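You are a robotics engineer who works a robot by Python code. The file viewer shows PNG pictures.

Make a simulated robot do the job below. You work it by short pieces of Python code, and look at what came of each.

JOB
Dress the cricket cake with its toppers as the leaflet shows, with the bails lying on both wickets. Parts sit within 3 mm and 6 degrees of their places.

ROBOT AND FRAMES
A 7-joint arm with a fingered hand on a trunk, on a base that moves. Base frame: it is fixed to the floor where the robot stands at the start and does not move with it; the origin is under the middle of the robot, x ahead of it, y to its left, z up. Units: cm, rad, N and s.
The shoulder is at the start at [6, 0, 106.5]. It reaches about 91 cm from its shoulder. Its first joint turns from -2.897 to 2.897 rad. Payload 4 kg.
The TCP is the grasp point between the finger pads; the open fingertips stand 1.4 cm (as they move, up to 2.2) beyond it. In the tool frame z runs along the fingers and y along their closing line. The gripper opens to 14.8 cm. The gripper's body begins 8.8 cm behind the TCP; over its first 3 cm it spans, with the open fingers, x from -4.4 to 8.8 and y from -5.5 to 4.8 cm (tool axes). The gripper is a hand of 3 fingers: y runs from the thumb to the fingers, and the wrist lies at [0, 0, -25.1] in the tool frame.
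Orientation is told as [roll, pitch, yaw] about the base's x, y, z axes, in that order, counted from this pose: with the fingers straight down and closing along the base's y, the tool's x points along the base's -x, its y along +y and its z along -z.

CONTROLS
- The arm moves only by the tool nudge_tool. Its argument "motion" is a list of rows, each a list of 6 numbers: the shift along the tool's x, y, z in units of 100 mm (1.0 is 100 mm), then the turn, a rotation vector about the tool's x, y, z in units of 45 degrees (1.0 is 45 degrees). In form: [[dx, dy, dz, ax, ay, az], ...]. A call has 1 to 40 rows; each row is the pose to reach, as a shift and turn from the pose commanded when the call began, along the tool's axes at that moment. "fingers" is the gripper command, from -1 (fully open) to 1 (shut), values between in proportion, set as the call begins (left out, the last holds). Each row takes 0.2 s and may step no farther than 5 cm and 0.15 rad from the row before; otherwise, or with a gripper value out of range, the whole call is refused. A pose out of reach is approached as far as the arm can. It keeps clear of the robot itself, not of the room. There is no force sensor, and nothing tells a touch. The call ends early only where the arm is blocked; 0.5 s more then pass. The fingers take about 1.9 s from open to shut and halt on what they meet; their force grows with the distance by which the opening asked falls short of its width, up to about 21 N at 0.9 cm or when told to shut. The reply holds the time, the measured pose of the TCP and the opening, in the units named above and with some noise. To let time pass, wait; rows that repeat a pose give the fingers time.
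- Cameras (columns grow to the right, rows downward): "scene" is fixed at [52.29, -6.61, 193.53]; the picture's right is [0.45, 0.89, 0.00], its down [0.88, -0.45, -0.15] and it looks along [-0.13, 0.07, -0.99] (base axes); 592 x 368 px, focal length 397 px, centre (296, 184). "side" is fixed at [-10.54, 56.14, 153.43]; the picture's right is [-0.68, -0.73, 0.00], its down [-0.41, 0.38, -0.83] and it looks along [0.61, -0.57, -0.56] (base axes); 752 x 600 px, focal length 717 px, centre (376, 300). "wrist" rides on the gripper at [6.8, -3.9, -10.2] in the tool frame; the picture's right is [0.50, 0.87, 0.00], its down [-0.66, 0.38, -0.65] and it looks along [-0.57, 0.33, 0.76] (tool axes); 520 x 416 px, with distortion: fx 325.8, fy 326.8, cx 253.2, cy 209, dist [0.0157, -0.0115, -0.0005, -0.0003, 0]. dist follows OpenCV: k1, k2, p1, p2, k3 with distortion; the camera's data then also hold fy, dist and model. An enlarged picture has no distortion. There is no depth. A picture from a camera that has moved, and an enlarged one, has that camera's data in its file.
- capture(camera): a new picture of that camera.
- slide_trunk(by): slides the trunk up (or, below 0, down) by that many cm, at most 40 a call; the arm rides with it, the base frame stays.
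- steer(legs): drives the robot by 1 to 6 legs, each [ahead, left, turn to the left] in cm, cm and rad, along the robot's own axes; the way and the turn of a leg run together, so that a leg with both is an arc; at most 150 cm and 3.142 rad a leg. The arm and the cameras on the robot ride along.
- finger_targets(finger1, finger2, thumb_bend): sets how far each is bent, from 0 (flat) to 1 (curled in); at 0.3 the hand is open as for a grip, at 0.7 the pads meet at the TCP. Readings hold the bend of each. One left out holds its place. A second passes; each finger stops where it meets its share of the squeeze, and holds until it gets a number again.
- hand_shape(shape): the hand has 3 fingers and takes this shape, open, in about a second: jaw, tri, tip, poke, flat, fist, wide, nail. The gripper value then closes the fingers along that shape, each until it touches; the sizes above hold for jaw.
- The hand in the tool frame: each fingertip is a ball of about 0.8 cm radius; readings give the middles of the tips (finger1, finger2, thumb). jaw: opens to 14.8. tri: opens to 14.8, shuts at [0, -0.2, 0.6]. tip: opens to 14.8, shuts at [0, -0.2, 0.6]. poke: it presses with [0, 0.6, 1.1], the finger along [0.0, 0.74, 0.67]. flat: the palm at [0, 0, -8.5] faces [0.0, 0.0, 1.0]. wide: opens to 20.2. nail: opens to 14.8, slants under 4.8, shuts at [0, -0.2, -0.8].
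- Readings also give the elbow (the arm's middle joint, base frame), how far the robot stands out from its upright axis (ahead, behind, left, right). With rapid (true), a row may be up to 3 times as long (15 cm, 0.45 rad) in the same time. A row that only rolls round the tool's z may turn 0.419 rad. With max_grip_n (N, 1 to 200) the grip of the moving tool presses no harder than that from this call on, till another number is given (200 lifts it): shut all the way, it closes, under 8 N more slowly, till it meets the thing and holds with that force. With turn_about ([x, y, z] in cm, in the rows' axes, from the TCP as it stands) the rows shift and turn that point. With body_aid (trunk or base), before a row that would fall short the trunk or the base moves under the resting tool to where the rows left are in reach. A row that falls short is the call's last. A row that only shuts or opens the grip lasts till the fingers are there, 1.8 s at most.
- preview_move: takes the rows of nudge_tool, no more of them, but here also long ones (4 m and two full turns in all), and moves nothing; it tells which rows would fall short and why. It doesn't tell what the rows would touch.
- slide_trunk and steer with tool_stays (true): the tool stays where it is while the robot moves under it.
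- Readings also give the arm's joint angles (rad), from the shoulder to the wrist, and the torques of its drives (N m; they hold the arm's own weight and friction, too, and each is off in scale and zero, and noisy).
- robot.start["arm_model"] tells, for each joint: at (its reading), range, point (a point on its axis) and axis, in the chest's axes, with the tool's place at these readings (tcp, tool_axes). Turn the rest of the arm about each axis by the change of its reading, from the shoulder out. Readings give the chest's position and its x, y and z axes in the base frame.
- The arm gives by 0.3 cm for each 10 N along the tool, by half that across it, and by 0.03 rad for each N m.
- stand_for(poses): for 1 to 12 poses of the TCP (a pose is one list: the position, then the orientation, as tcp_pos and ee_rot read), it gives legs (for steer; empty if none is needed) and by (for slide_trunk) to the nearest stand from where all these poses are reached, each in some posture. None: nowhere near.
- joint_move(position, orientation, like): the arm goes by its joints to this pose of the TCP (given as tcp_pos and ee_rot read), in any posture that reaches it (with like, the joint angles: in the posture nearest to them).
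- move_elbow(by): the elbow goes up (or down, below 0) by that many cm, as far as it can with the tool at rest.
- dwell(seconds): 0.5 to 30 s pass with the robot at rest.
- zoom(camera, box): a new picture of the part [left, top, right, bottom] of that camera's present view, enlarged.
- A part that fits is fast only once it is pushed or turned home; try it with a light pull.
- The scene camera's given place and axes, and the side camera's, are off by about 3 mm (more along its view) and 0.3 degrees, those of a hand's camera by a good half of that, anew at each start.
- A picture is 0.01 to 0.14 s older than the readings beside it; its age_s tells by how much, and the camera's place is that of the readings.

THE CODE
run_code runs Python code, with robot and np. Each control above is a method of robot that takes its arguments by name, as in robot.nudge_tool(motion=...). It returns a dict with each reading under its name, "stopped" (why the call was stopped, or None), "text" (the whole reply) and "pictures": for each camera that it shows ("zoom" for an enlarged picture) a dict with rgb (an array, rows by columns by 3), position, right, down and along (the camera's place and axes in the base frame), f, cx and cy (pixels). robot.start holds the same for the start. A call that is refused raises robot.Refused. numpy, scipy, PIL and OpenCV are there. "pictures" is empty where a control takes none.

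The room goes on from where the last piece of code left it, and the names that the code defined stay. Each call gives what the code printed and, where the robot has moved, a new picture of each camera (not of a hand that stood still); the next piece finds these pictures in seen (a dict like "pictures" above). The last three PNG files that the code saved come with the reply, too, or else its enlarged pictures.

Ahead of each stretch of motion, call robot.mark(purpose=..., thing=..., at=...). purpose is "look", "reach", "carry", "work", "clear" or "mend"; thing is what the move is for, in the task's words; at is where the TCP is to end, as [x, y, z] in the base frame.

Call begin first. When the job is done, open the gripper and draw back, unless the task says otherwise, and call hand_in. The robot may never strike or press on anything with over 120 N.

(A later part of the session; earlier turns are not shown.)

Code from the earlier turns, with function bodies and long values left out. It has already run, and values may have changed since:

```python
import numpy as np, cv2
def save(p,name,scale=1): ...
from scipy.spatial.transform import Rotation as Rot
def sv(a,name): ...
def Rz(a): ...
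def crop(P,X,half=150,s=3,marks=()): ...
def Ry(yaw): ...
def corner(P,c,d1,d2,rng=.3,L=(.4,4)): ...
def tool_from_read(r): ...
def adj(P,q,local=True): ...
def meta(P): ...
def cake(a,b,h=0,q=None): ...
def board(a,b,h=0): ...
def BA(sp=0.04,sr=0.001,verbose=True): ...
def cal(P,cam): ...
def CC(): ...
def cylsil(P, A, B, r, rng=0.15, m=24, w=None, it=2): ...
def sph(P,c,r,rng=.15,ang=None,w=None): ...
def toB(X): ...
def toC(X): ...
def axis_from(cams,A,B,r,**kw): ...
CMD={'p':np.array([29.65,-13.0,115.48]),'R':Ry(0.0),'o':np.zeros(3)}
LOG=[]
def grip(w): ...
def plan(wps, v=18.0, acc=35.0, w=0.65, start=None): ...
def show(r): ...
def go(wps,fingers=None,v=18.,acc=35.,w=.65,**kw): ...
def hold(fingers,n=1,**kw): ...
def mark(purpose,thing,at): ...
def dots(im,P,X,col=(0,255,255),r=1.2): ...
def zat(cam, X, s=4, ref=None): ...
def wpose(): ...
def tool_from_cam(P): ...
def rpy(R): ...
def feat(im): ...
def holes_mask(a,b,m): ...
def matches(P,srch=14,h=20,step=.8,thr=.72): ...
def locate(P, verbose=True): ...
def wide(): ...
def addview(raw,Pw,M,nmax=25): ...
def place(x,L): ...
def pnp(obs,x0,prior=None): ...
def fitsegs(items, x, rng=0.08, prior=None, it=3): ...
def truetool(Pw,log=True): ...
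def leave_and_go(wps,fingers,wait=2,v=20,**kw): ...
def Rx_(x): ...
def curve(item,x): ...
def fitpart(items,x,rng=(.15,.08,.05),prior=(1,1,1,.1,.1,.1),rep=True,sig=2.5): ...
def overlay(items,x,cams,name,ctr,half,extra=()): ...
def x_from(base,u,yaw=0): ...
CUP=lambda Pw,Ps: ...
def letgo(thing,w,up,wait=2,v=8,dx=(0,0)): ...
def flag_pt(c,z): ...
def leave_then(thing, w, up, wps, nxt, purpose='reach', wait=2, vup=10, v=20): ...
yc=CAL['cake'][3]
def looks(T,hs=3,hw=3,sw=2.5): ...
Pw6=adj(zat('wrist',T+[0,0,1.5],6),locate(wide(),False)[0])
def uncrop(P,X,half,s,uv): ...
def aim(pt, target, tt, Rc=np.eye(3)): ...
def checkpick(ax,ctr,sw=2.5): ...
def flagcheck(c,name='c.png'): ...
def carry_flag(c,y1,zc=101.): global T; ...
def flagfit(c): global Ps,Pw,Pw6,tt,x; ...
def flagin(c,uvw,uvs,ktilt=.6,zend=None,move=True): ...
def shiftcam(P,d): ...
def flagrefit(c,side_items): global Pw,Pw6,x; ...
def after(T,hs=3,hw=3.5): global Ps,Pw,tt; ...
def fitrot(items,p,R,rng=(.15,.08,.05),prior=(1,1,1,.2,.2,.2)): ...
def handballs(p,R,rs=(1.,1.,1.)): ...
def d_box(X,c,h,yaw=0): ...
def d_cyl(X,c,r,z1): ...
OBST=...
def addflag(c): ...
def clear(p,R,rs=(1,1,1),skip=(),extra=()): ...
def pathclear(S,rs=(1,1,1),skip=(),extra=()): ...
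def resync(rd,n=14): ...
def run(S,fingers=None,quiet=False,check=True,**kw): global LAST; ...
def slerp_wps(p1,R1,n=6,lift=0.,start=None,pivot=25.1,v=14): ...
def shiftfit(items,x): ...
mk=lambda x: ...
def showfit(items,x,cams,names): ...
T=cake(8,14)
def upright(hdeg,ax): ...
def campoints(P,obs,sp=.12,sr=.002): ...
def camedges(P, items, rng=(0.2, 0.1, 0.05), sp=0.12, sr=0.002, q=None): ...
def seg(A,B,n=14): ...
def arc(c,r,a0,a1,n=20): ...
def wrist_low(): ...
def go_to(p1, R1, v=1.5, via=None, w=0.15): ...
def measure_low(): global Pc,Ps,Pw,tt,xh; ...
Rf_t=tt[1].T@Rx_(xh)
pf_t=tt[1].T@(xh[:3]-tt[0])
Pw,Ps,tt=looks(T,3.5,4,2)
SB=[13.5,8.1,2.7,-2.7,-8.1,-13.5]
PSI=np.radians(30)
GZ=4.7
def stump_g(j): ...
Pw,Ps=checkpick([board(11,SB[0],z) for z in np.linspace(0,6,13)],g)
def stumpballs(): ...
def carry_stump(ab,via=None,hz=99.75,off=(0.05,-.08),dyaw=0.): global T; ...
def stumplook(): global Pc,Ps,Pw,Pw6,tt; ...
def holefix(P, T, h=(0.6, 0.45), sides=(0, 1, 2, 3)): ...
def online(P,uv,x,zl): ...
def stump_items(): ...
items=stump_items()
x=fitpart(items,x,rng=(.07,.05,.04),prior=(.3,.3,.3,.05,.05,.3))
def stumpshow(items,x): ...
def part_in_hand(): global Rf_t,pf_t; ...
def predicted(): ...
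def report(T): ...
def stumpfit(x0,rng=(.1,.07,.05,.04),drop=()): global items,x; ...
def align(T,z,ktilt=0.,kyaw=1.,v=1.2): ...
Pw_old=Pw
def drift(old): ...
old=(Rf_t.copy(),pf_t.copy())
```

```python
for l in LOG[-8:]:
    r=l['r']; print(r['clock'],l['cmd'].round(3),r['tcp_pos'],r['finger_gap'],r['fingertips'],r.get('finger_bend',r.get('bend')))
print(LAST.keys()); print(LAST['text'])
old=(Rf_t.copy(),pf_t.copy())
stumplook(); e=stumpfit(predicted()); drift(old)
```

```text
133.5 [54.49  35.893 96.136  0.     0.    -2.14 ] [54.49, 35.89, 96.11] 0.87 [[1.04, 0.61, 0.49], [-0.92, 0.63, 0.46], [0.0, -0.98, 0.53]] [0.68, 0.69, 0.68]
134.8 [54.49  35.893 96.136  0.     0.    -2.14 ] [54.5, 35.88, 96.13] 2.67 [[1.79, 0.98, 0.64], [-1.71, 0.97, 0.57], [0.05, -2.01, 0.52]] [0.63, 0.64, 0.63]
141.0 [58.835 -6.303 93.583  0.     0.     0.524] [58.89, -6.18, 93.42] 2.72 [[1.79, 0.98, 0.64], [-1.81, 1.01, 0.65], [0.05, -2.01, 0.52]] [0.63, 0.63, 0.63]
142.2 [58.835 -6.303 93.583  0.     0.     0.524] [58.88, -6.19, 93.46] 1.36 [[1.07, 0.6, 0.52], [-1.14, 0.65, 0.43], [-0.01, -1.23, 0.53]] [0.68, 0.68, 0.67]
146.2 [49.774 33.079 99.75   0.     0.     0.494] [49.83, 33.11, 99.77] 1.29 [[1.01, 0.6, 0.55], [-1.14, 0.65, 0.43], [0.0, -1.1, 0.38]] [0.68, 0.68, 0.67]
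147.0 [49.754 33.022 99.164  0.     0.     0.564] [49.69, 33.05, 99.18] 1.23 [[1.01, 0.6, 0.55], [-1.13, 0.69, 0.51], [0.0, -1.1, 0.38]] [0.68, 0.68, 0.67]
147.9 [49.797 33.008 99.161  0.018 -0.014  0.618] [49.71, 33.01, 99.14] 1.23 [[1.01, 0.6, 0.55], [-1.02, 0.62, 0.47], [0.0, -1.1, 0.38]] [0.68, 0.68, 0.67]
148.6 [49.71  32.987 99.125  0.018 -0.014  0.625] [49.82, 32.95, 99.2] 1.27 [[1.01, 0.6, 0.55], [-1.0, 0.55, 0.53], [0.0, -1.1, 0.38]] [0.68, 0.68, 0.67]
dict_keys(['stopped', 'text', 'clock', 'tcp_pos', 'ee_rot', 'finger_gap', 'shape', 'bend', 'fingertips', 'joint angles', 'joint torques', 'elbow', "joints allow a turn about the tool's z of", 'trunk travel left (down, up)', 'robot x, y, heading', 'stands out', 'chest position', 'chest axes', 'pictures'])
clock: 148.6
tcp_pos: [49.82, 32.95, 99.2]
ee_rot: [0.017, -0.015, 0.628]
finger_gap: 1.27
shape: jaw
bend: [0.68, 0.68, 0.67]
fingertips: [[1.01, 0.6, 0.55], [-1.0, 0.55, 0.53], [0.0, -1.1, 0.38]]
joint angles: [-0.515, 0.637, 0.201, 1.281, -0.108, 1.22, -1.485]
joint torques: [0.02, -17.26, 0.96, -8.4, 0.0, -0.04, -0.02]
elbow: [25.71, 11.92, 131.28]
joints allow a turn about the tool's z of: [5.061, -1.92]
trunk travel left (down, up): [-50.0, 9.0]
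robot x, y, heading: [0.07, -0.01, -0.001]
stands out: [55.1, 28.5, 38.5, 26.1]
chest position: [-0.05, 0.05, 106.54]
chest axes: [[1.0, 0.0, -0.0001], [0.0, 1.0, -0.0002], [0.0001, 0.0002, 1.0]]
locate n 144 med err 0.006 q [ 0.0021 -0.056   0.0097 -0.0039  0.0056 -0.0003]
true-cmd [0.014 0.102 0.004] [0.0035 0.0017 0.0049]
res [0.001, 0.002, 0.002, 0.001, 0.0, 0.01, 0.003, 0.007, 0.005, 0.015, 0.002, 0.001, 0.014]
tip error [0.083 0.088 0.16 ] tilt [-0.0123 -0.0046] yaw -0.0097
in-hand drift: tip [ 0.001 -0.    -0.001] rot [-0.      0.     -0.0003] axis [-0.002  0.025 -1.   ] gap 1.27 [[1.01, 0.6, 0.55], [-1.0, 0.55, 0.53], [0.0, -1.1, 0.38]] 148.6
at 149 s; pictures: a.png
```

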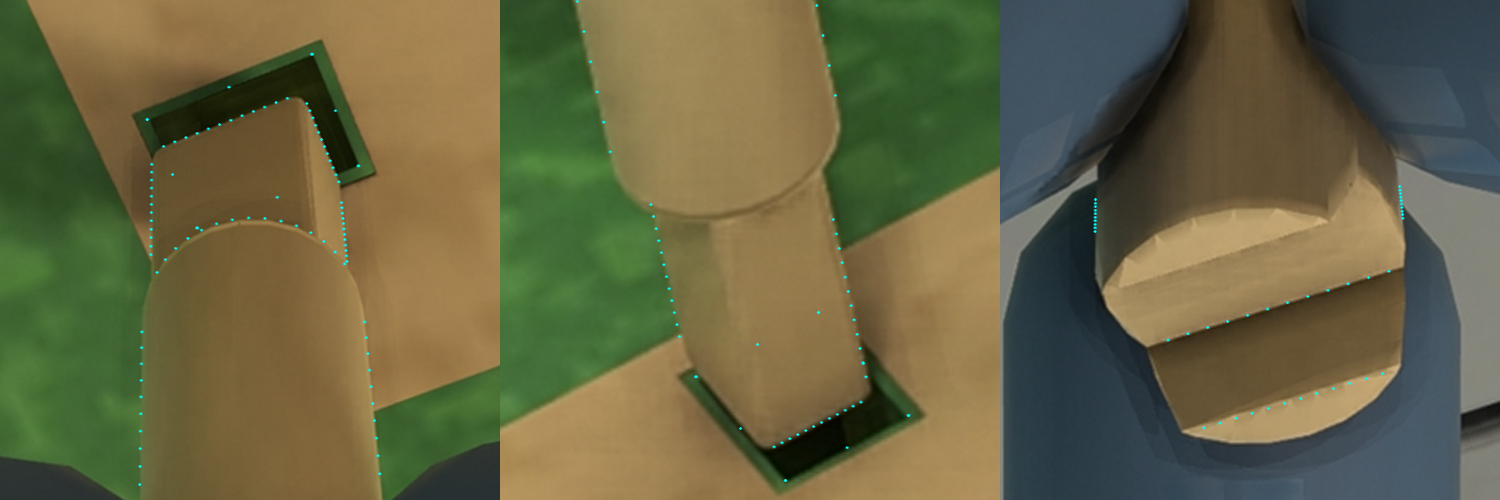

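```python
def enter(T,z=-.12,zl=None,kyaw=1.,ktilt=0.,gain=1.):
    u=Rx_(x)[:,2]; Rc=Rz(kyaw*(yc-x[5]))@Rot.from_rotvec(ktilt*np.cross(u,[0,0,1])).as_matrix(); p1,o1=aim(x[:3],T+[0,0,z],tt,Rc)
    p=CMD['p'].copy(); p1[:2]=p[:2]+gain*(p1-p)[:2]; h=x[2]-T[2]; zl=max(.1,min(h,.15)) if zl is None else zl
    zm=p[2]+zl-h
    S=[np.r_[(p[:2]+p1[:2])/2,(p[2]+zm)/2 if zm<p[2] else zm,(CMD['o']+o1)/2],np.r_[p1[:2],zm,o1],np.r_[p1[:2],(2*zm+p1[2])/3,o1],np.r_[p1,o1]]
    return run(np.array(S),quiet=True)
old=(Rf_t.copy(),pf_t.copy())
r=enter(T,-.12,kyaw=0)
stumplook(); e=stumpfit(predicted()); drift(old)
```

```text
locate n 142 med err 0.0062 q [-0.0012 -0.0443  0.0399 -0.0023  0.0038  0.001 ]
true-cmd [-0.049  0.114 -0.028] [0.0027 0.0023 0.0045]
res [0.004, 0.026, 0.003, 0.001, 0.001, 0.026, 0.009, 0.002, 0.004, 0.002, 0.001, 0.004, 0.01]
tip error [-0.07  -0.02  -0.194] tilt [-0.0097  0.0035] yaw 0.0008
in-hand drift: tip [ 0.019 -0.019  0.041] rot [ 0.0047  0.0063 -0.0107] axis [-0.008  0.03  -1.   ] gap 1.27 [[1.01, 0.6, 0.55], [-1.02, 0.66, 0.5], [0.0, -1.1, 0.38]] 149.7
at 150 s; pictures: scene, wrist, side, a.png
```

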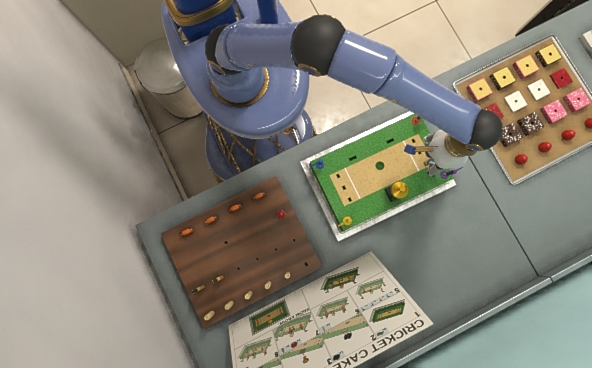

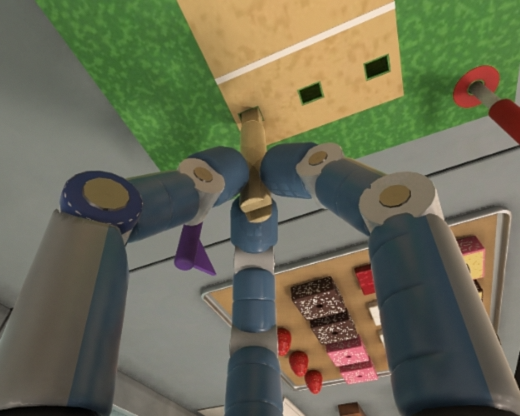

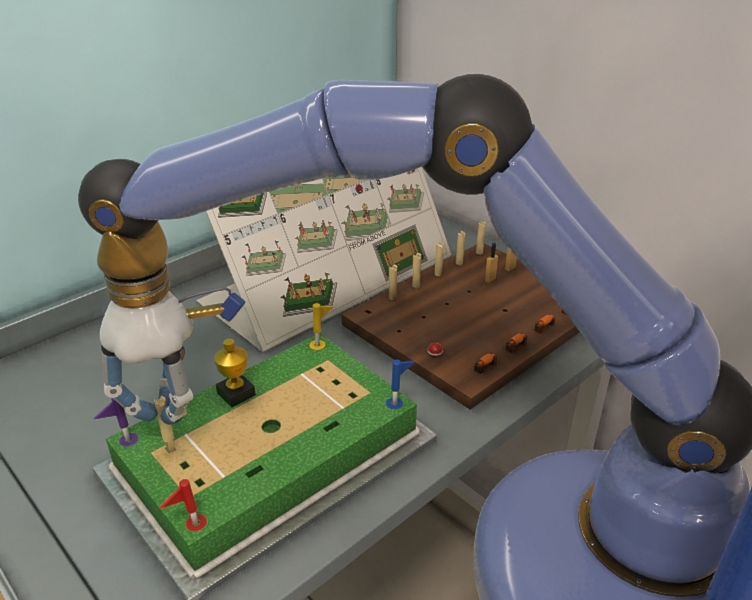

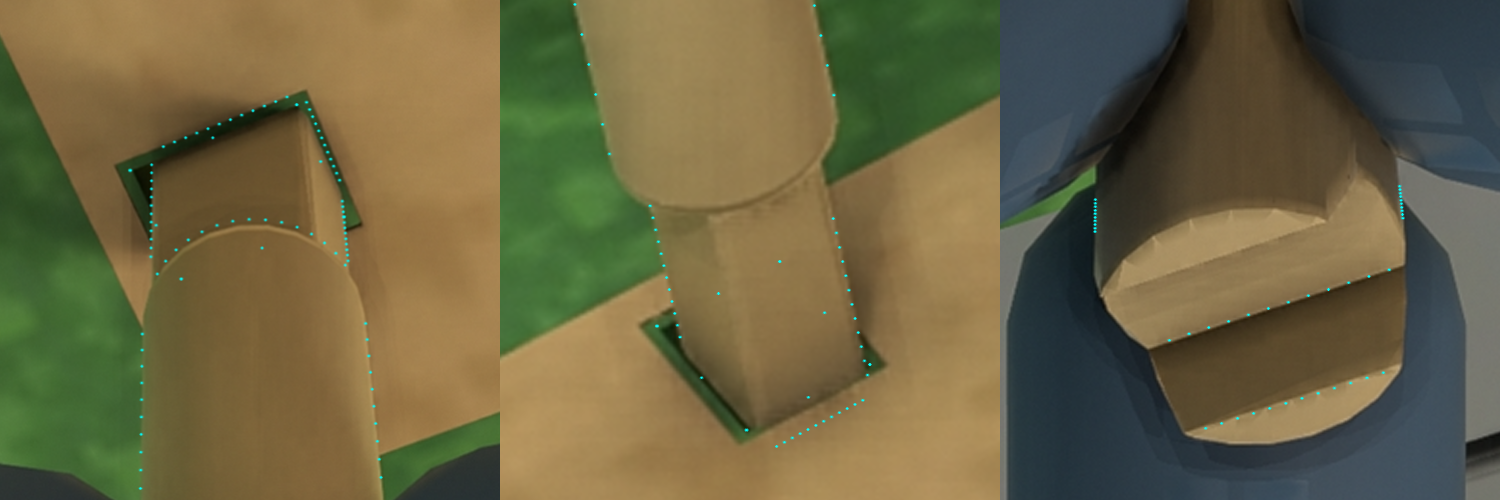

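```python
Rf_t,pf_t=old
def stump_items():
    hx,hy,Lp,c=.5,.35,1.8,.018
    return [(Pw6,'seg',(-hx+.1,-hy+.005,0),(hx-.1,-hy+.005,0)),(Pw6,'seg',(-hx+.005,-hy+.08,0),(-hx+.005,hy-.08,0)),(Pw6,'seg',(hx-c,-hy+c,.15+ZIN),(hx-c,-hy+c,Lp-.5)),(Pw6,'seg',(-hx+c,hy-c,.15+ZIN),(-hx+c,hy-c,Lp-.9)),
        (Pw6,'cyl',Lp+.2,Lp+1.8,.62),(Pw6,'arc',Lp,.6,-60,60),
        (Ps,'seg',(-hx+.005,-hy+.08,0),(-hx+.005,hy-.08,0)),(Ps,'seg',(hx-c,hy-c,.15+ZIN),(hx-c,hy-c,Lp-.6)),(Ps,'seg',(-hx+c,-hy+c,.15+ZIN),(-hx+c,-hy+c,Lp-.4)),(Ps,'cyl',Lp+.2,Lp+2.3,.62),
        (Pw,'cyl',Lp+5.3,Lp+5.5,.62),(Pw,'seg',(-.48,.305,7.42),(.48,.305,7.42)),(Pw,'seg',(-.38,.43,7.86),(.38,.43,7.86)),(Ps,'arc',Lp,.6,-60,60)]
ZIN=.4
e=stumpfit(predicted(),drop=(0,1,6)); drift(old)
ims=[]
for P in (Pw6,Ps):
    c=T+[0,0,.1]; hf=.95*P['f']/np.linalg.norm(c-P['position']); ims.append(cv2.resize(crop(P,c,hf,350/hf,[]),(700,700)))
sv(np.hstack(ims)*1.3,'b.png')
```

```text
res [0.003, 0.002, 0.001, 0.005, 0.01, 0.008, 0.012, 0.003, 0.001, 0.014, 0.027]
tip error [-0.066 -0.005 -0.132] tilt [-0.013  -0.0051] yaw 0.0072
in-hand drift: tip [ 0.006 -0.008 -0.02 ] rot [-0.0003 -0.0014 -0.0174] axis [ 0.     0.025 -1.   ] gap 1.27 [[1.01, 0.6, 0.55], [-1.02, 0.66, 0.5], [0.0, -1.1, 0.38]] 149.7
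at 150 s; pictures: a.png, b.png
```

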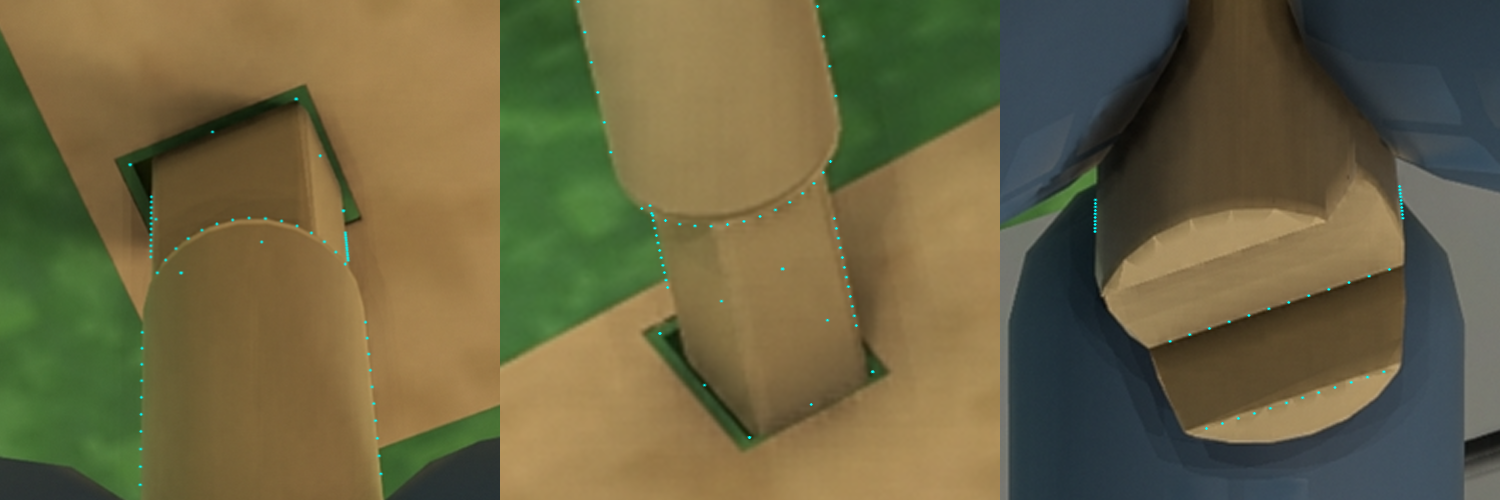

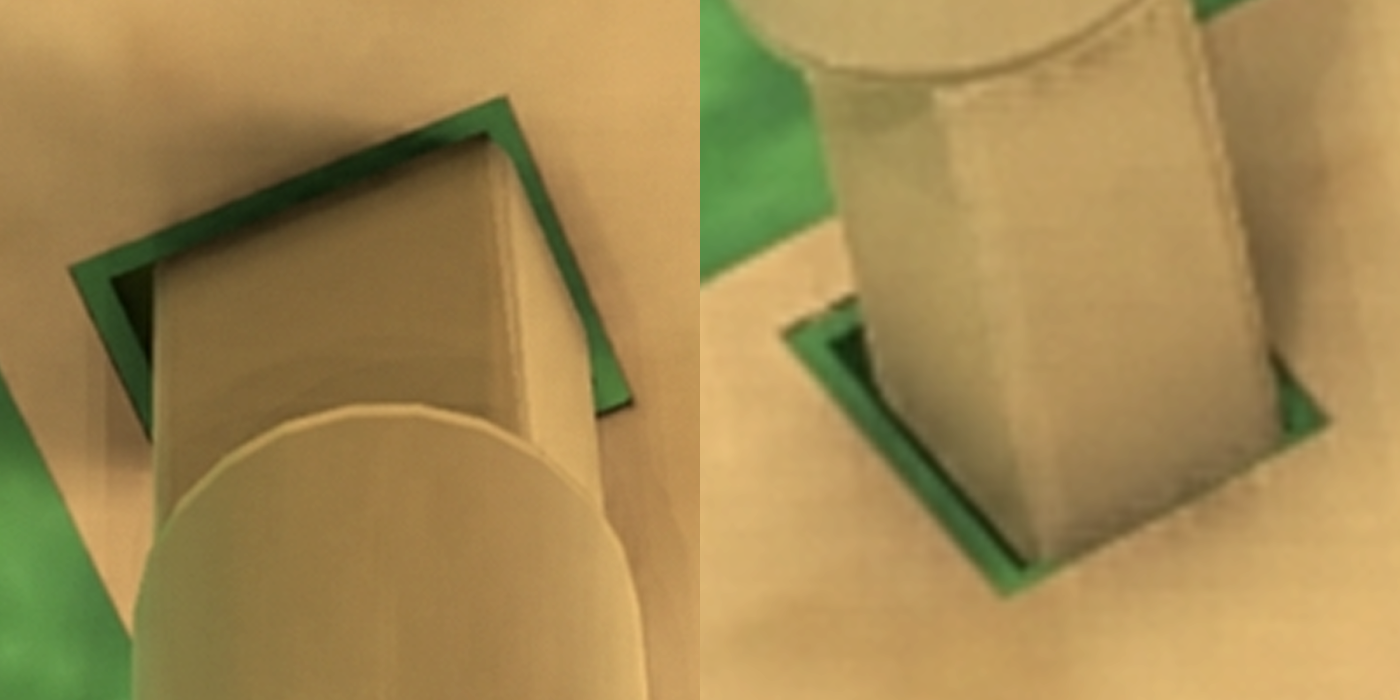

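```python
p=CMD['p'].copy(); o=CMD['o'].copy(); d=Rz(yc)@np.array([.075,.005,0])
S=np.array([np.r_[p+d*.4+[0,0,.1],o],np.r_[p+d+[0,0,.1],o],np.r_[p+d+[0,0,-.03],o],np.r_[p+d+[0,0,-.18],o]])
r=run(S,quiet=True)
Rf_t,pf_t=old
def closeup(name='b.png',h=.95):
    ims=[]
    for P in (Pw6,Ps):
        c=T+[0,0,.1]; hf=h*P['f']/np.linalg.norm(c-P['position']); ims.append(cv2.resize(crop(P,c,hf,300/hf,[]),(600,600)))
    sv(np.hstack(ims)*1.3,name)
stumplook(); e=stumpfit(predicted(),drop=(0,1,6)); drift(old); closeup()
```

```text
locate n 142 med err 0.0062 q [-0.0507 -0.1092 -0.0738 -0.002   0.0019 -0.0001]
true-cmd [-0.089  0.163 -0.061] [0.0024 0.0024 0.0044]
res [0.002, 0.001, 0.001, 0.004, 0.009, 0.006, 0.016, 0.004, 0.001, 0.014, 0.017]
tip error [-0.027  0.035 -0.336] tilt [-0.0142 -0.0042] yaw 0.0094
in-hand drift: tip [ 0.007 -0.019 -0.029] rot [ 0.0009 -0.002  -0.0198] axis [ 0.001  0.026 -1.   ] gap 1.27 [[1.01, 0.6, 0.55], [-1.02, 0.66, 0.5], [0.0, -1.1, 0.38]] 151.0
at 151 s; pictures: scene, wrist, side, a.png, b.png
```

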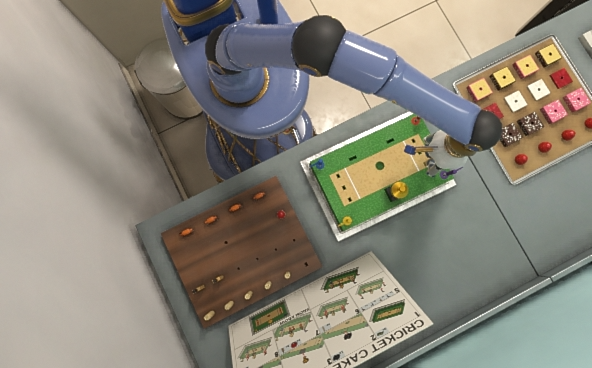

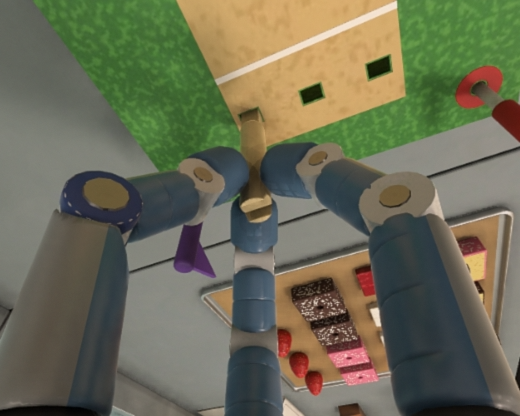

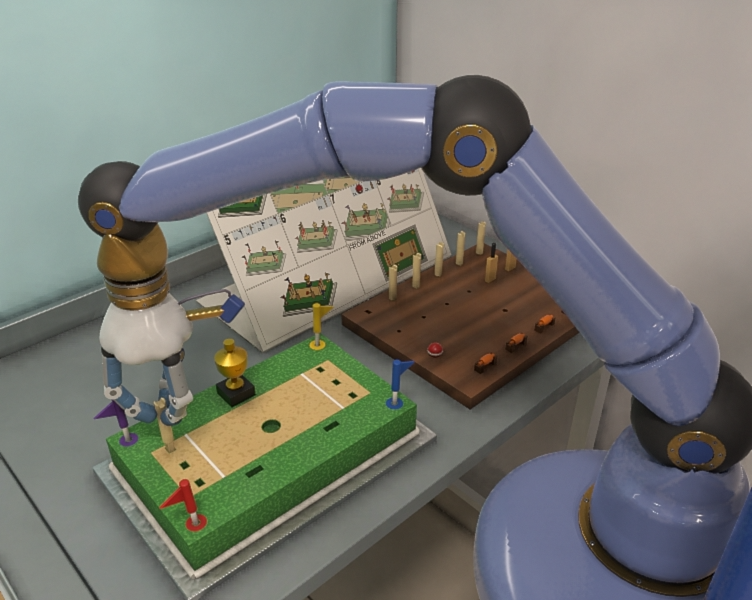

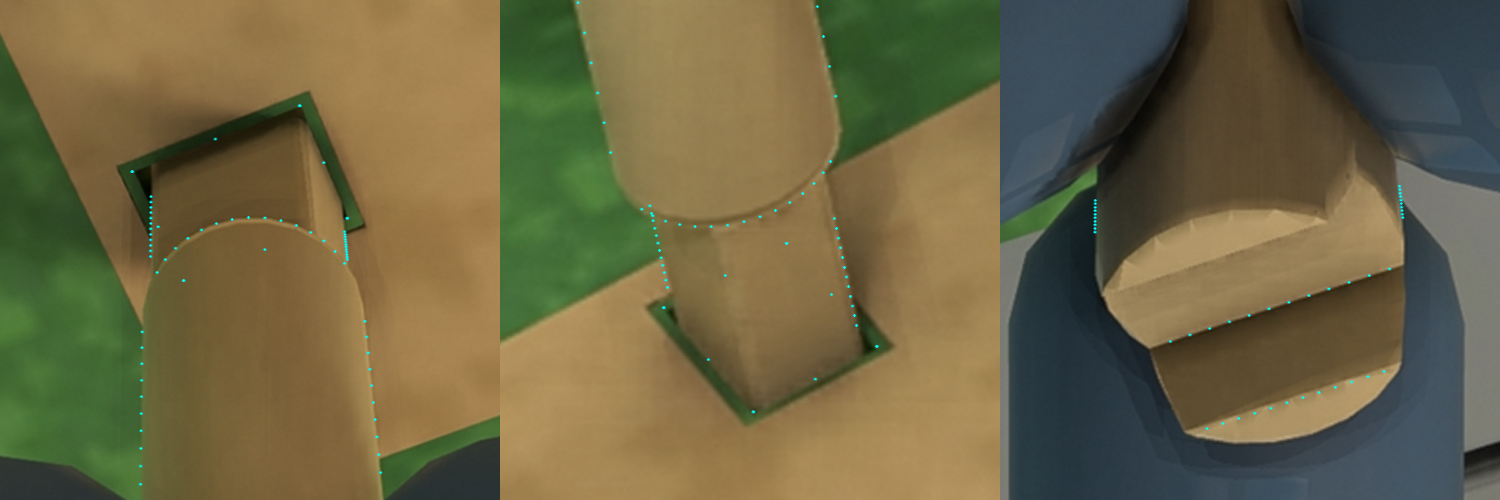

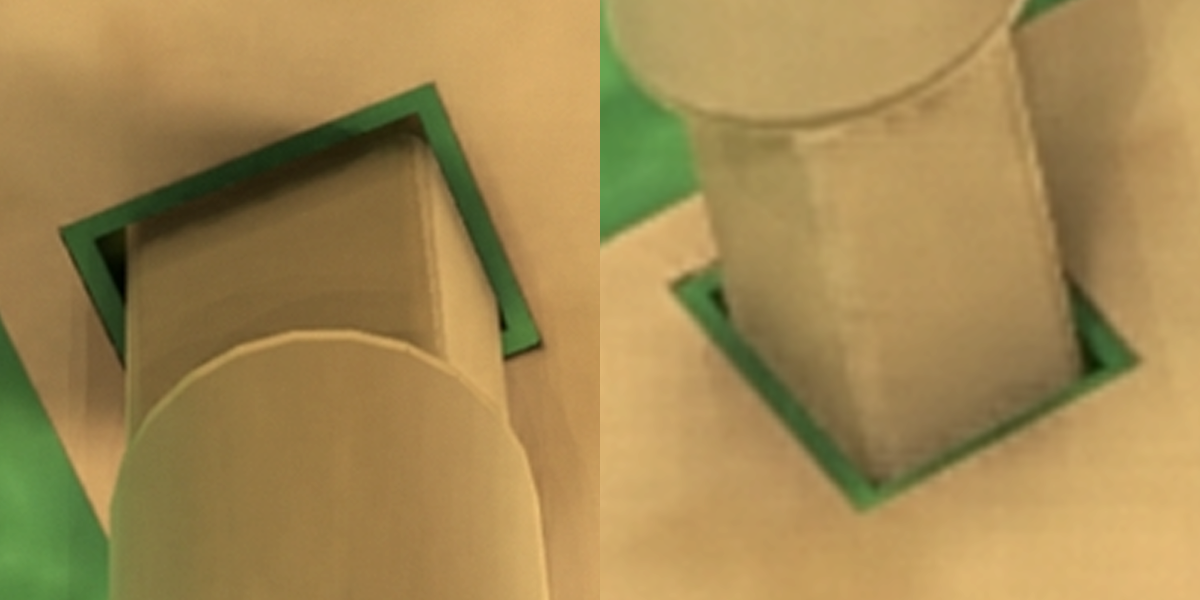

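```python
def seat(T,depth=1.70,kt=.7):
    # go down so that the grip comes over the hole and the tip to its depth
    u=Rx_(x)[:,2]; g=place(x,(0,0,6.3)); d=np.r_[kt*(T[:2]-g[:2]),T[2]-depth-x[2]]
    p=CMD['p'].copy(); mark('carry','stump',p+d); return go([dict(p=p+d)],v=2.5,acc=8,quiet=True)
def seated(Lp=1.8):
    global x,items
    Ps_=Ps; x0=predicted()
    items=[(Pw6,'cyl',Lp+.3,Lp+1.8,.62),(Ps,'cyl',Lp+.3,Lp+2.3,.62),(Pw,'cyl',Lp+5.3,Lp+5.5,.62),(Pw,'seg',(-.48,.305,7.42),(.48,.305,7.42)),(Pw,'seg',(-.38,.43,7.86),(.38,.43,7.86)),(Ps,'arc',Lp,.6,-60,60),(Pw6,'arc',Lp,.6,-60,60)]
    x=fitpart(items,x0,rng=(.1,.07,.05,.04),prior=(.2,.2,.2,.03,.03,.3)); stumpshow(items,x); part_in_hand(); return report(T)
r=seat(T,1.72); print(r['joint torques'])
old=(Rf_t.copy(),pf_t.copy()); stumplook(); seated(); drift(old)
```

```text
[0.52, -18.14, 0.79, -8.38, 0.02, 0.05, -0.02]
locate n 128 med err 0.0069 q [ 0.0072 -0.0694 -0.0738 -0.0025  0.0048  0.0015]
true-cmd [-0.063  0.133 -0.068] [0.0025 0.0025 0.0045]
res [0.001, 0.01, 0.002, 0.004, 0.011, 0.01, 0.002]
tip error [ 0.032  0.017 -1.748] tilt [-0.0056 -0.005 ] yaw 0.0046
in-hand drift: tip [0.029 0.041 0.021] rot [-0.0055  0.0063  0.0052] axis [-0.006  0.02  -1.   ] gap 1.27 [[1.01, 0.6, 0.55], [-1.02, 0.66, 0.5], [0.0, -1.1, 0.38]] 152.4
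at 152 s; pictures: scene, wrist, side, a.png
```

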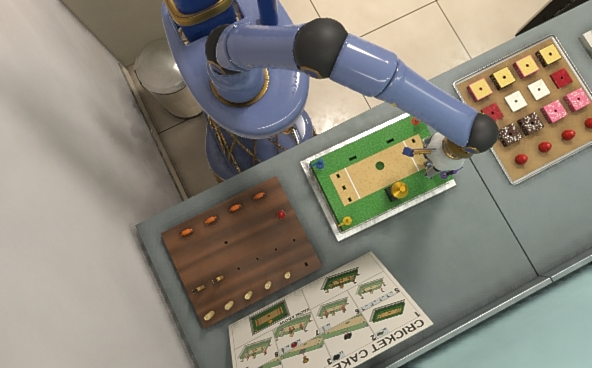

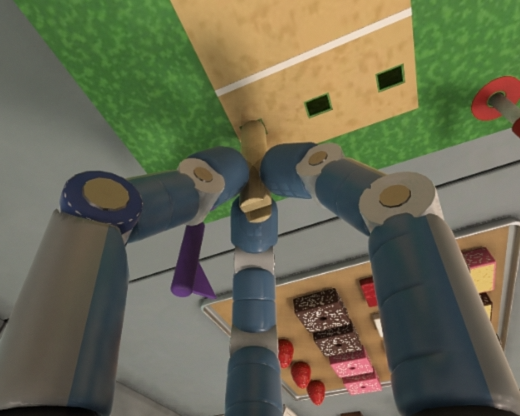

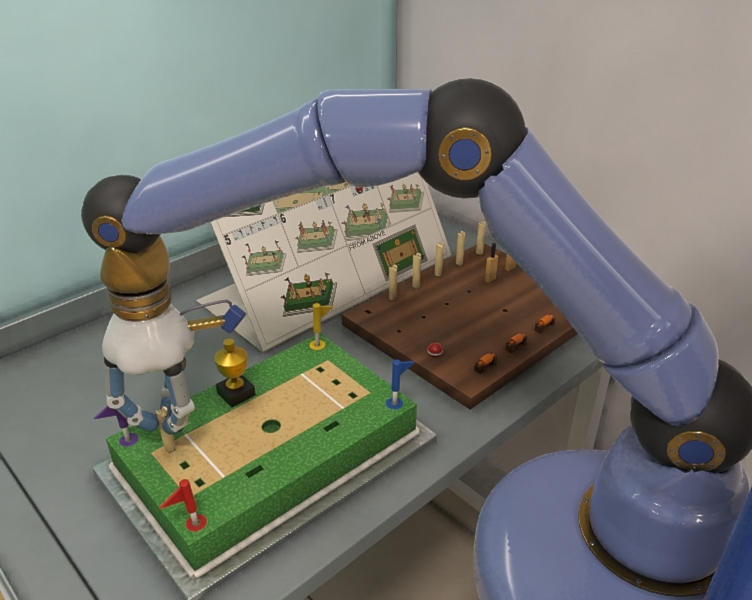

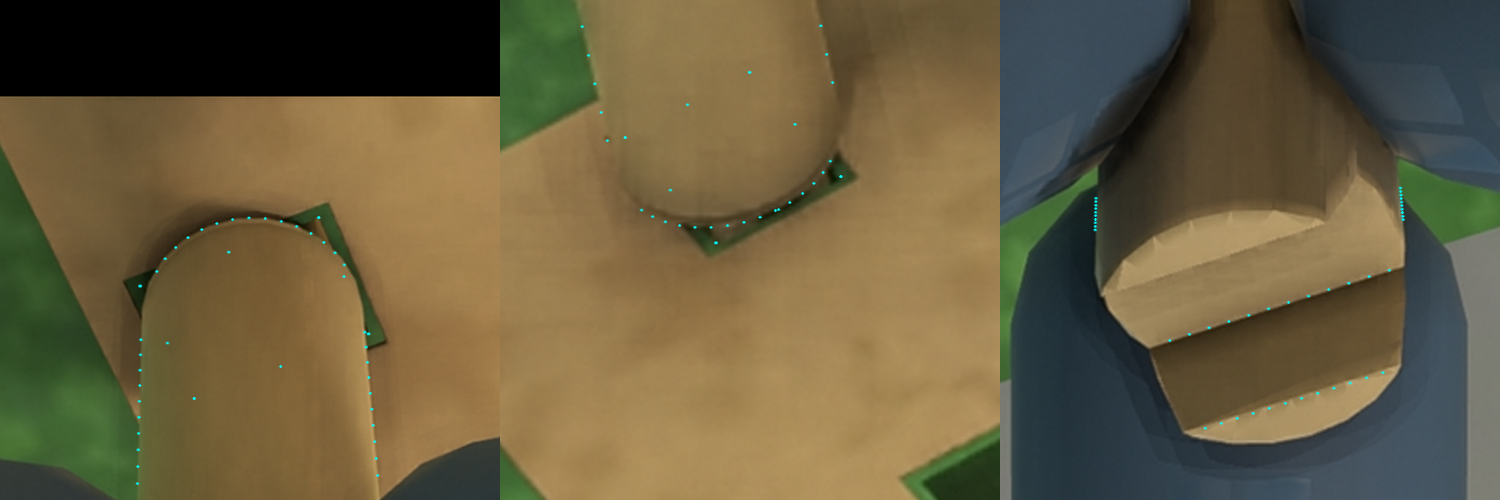

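```python
def add_stump(name,T): OBST[name]=(lambda c,T=T.copy(): float(np.hypot(max(np.hypot(*(c[:2]-T[:2]))-.62,0),max(c[2]-(T[2]+6.2),0))))
for j in range(1,6): add_stump('bs%d'%j,board(11,SB[j],0))
for nm,b in (('bat0',-8.1),('bat1',-13.5)): OBST[nm]=(lambda c,T=board(4,b,0): float(np.hypot(max(np.hypot(*(c[:2]-T[:2]))-1.0,0),max(c[2]-(T[2]+7),0))))
add_stump('s0',T)
def plan_next(j,via,zt=101.3,off=(.03,-.05,0)):
    p=CMD['p']; g=stump_g(j)+off
    wps=[dict(p=[p[0],p[1],zt],o=[0,0,CMD['o'][2]],v=9,r=1.0)]+[dict(p=v_,r=10) for v_ in via]+[dict(p=[g[0],g[1],g[2]+6.5],o=[0,0,PSI],r=3.),dict(p=g,v=8)]
    return plan(wps,v=20)
S=plan_next(1,[[47.5,20,102.3]]); print(len(S),pathclear(S,(2.0,)*3,skip=('table','cake')))
```

```text
19 {'purple': (1.26, 'f21.25', 0.0), 's0': (0.38, 'f20', 0.0), 'trophy': (1.43, 'th0.5', 5.0), 'yellow': (1.26, 'f20', 10.0), 'bs1': (0.55, 'f10', 17.5), 'bs2': (1.04, 'th1', 19.0)}
at 152 s; pictures: none, as the robot has not moved
```

```python
def plan_next(j,via,zt=101.6,off=(.03,-.05,0),za=8.0):
    p=CMD['p']; g=stump_g(j)+off
    wps=[dict(p=[p[0],p[1],zt],o=[0,0,CMD['o'][2]],v=9,r=1.0)]+[dict(p=v_,r=10) for v_ in via]+[dict(p=[g[0],g[1],g[2]+za],o=[0,0,PSI],r=3.5),dict(p=g,v=9)]
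    return plan(wps,v=20)
S=plan_next(1,[[48,20,103.2]]); pc=pathclear(S,(2.0,)*3,skip=('table','cake')); print(len(S),pc)
assert all(v[0]>(.3 if k in('s0','bs1') else .9) for k,v in pc.items())
mark('clear','stump',CMD['p']+[0,0,4]); r=hold(grip(2.6),1,quiet=True); print(r['fingertips'])
mark('reach','stump',S[-1][:3]); r=run(S)
B=board(11,SB[1],0); checkpick([B+[0,0,z] for z in (0,2,4.7,5.74)],B+[0,0,4.5])
Pc=zat('side',T+[0,0,3],6); save(Pc,'b.png')
```

```text
20 {'purple': (1.26, 'f21.25', 0.0), 's0': (0.38, 'f20', 0.0), 'trophy': (1.58, 'th0.25', 5.5), 'yellow': (2.39, 'f20', 10.5), 'bs1': (0.55, 'f10', 18.5), 'bs2': (1.04, 'th1', 20.0)}
[[1.72, 0.97, 0.64], [-1.77, 1.09, 0.48], [0.01, -1.99, 0.65]]
{'stopped': None, 'clock': 158.0, 'tcp_pos': [58.92, -11.78, 93.68], 'ee_rot': [0.0, 0.002, 0.527], 'finger_gap': 2.7, 'bend': [0.63, 0.63, 0.63], 'fingertips': [[1.8, 0.99, 0.56], [-1.82, 1.04, 0.55], [0.0, -2.05, 0.62]]}
  q [0.232, 0.674, 0.023, 1.386, -0.016, 1.082, -2.304] tau [-0.18, -18.27, -0.29, -7.78, 0.0, -0.13, -0.02] chest [0.01, 0.09, 106.53]
  cmd [ 58.845 -11.703  93.583] [0.     0.     0.5236]
at 158 s; pictures: scene, wrist, side, a.png, b.png
```

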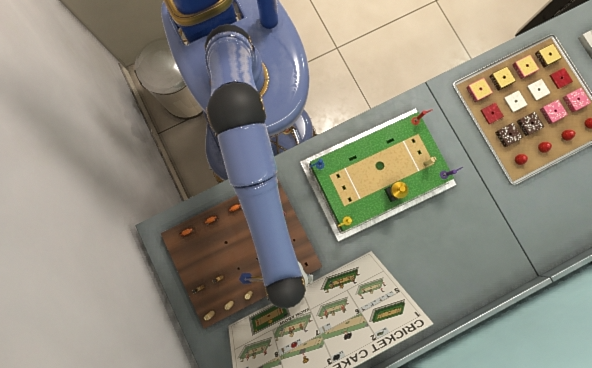

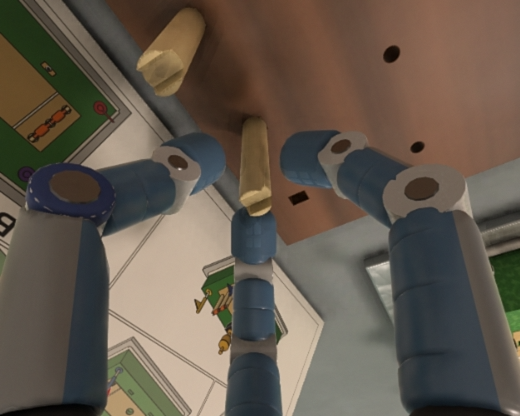

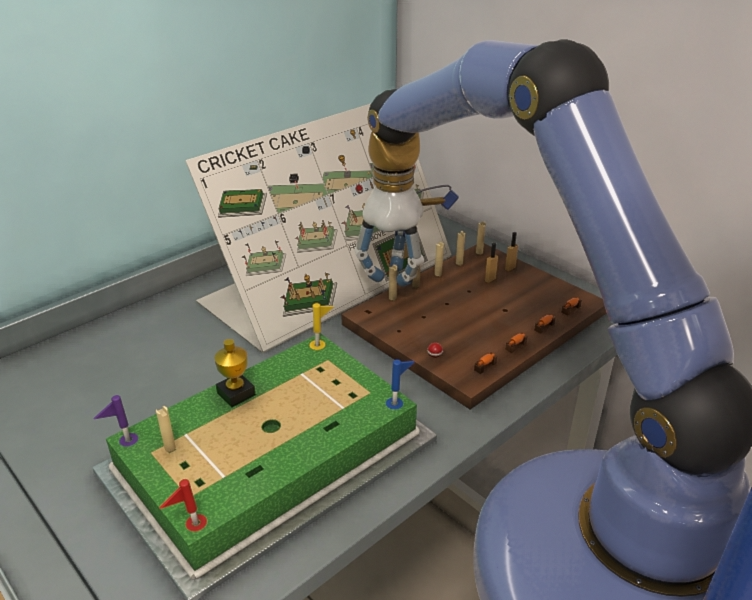

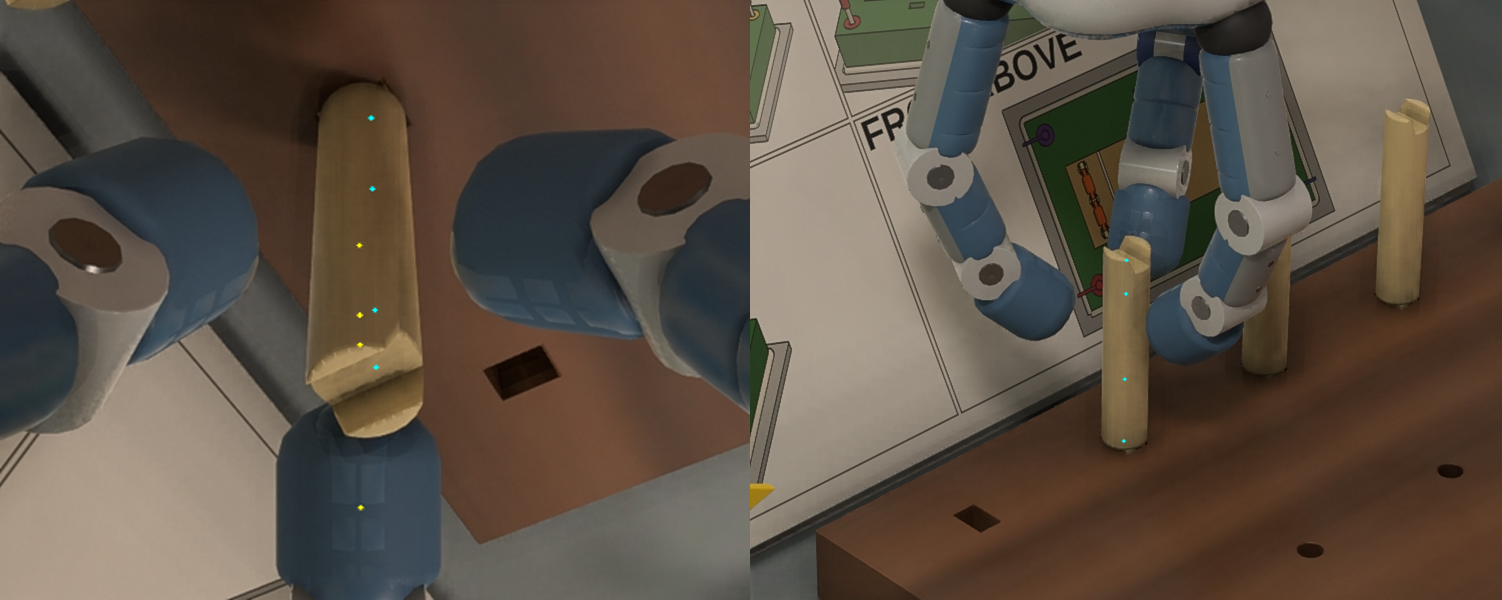

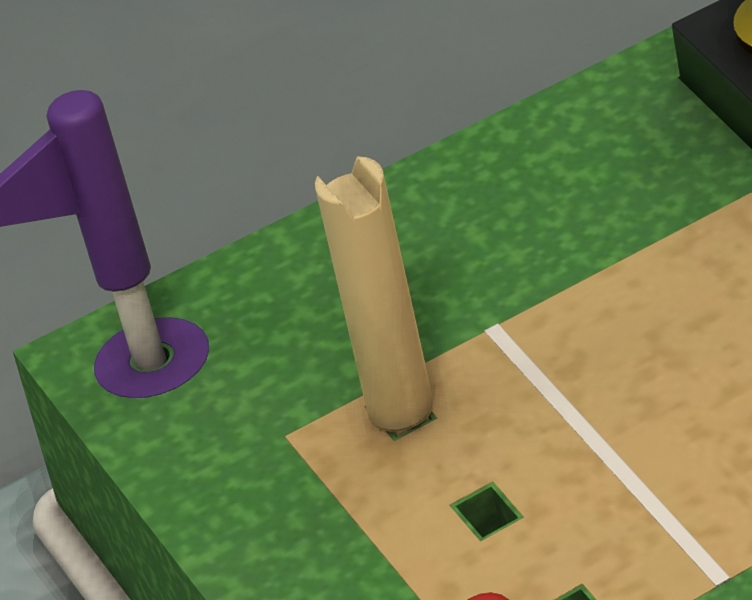

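```python
OBST.pop('bs1')
def carry_stump(ab,via=None,hz=99.45,off=(0.06,-.12),dyaw=0.,zt=101.5):
    global T
    T=cake(*ab); p=CMD['p']; e=np.r_[T[:2]+off,hz]
    wps=[dict(p=p+[0,0,2.2],v=5,r=.3),dict(p=[p[0]-.5,p[1]+.5,zt],r=3.5,v=14)]+[dict(p=v_,r=12) for v_ in (via or [])]+[dict(p=[e[0],e[1],zt+.3],yaw=PSI+yc+dyaw,r=1.5),dict(p=e,v=5)]
    S=plan(wps,v=20); pc=pathclear(S,(1.2,)*3,extra=stumpballs(),skip=('table','cake')); print(len(S),pc); assert all(v[0]>.7 for v in pc.values())
    r=hold(grip(.8),1,max_grip_n=8,quiet=True); print(r['finger_gap'],r['fingertips'])
    mark('carry','stump',T+[0,0,GZ+.55]); return run(S)
r=carry_stump((0,11),via=[[45,5,101.5]])
ZIN=0; stumplook()
x0=np.r_[tt[0]+[0,0,-6.87],0,0,yc]
e=stumpfit(x0,rng=(.3,.2,.1,.07,.05,.04))
```

```text
19 {'bs2': (1.29, 'th1.25', 0.0), 's0': (1.5, 'f20.25', 19.0)}
1.32 [[1.13, 0.65, 0.45], [-1.02, 0.56, 0.54], [0.02, -1.17, 0.47]]
{'stopped': None, 'clock': 163.3, 'tcp_pos': [46.4, 33.09, 99.44], 'ee_rot': [-0.002, -0.001, 0.497], 'finger_gap': 1.13, 'bend': [0.68, 0.69, 0.67], 'fingertips': [[1.1, 0.46, 0.53], [-1.02, 0.56, 0.54], [-0.01, -1.08, 0.53]]}
  q [-0.527, 0.565, 0.243, 1.396, -0.141, 1.196, -1.283] tau [0.19, -16.95, 1.18, -7.89, 0.08, -0.08, -0.04] chest [0.03, -0.02, 106.36]
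  cmd [46.385 33.138 99.45 ] [0.     0.     0.4944]
locate n 161 med err 0.0065 q [ 0.0001 -0.0339 -0.0615 -0.0013  0.0063  0.0005]
true-cmd [-0.047  0.043 -0.057] [0.001  0.0021 0.0045]
res [0.003, 0.001, 0.002, 0.003, 0.001, 0.007, 0.007, 0.008, 0.006, 0.006, 0.001, 0.003, 0.01, 0.021]
tip error [0.119 0.079 0.331] tilt [-0.0179 -0.0068] yaw -0.0961
at 163 s; pictures: scene, wrist, side, a.png
```

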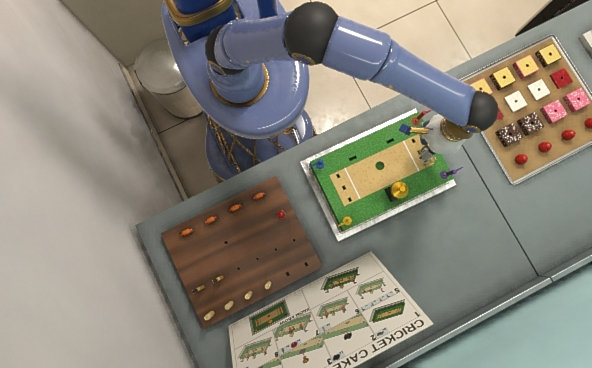

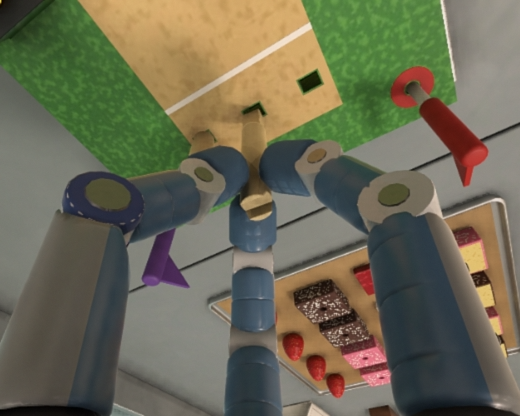

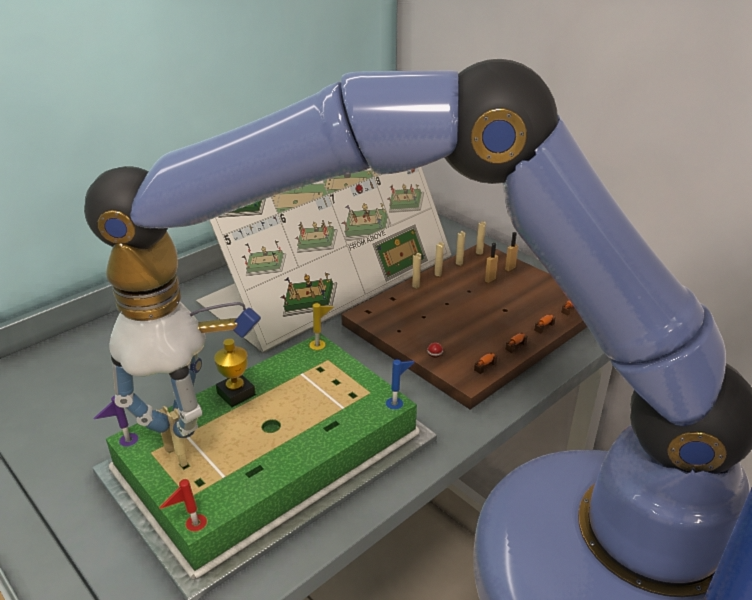

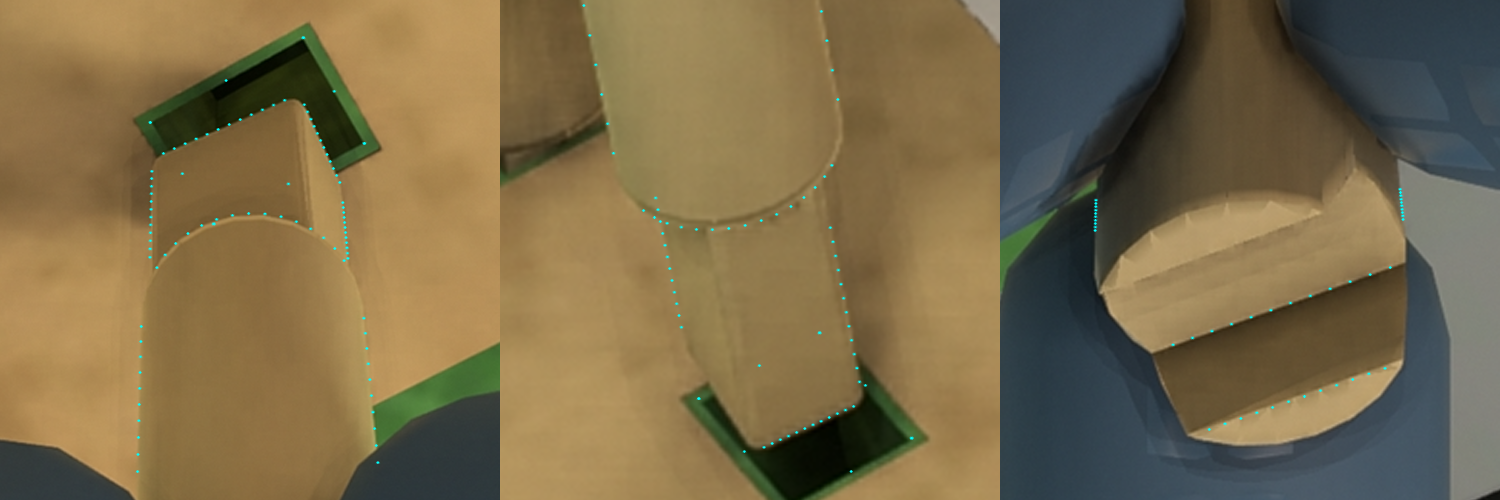

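```python
old=(Rf_t.copy(),pf_t.copy())
r=enter(T,-.15,kyaw=1)
ZIN=.4; stumplook(); e=stumpfit(predicted(),drop=(0,1,6)); drift(old); closeup()
```

```text
locate n 157 med err 0.0066 q [-0.0361 -0.0647 -0.122  -0.0018  0.0053 -0.0008]
true-cmd [-0.026  0.093  0.019] [0.0007 0.002  0.0028]
res [0.002, 0.001, 0.005, 0.003, 0.005, 0.003, 0.011, 0.005, 0.002, 0.012, 0.019]
tip error [ 0.065  0.048 -0.036] tilt [-0.025  -0.0076] yaw -0.0659
in-hand drift: tip [-0.036 -0.027 -0.038] rot [ 0.0034 -0.0064  0.0642] axis [ 0.026  0.009 -1.   ] gap 1.13 [[1.12, 0.56, 0.51], [-1.02, 0.56, 0.54], [-0.01, -1.08, 0.53]] 164.4
at 164 s; pictures: scene, wrist, side, a.png, b.png
```

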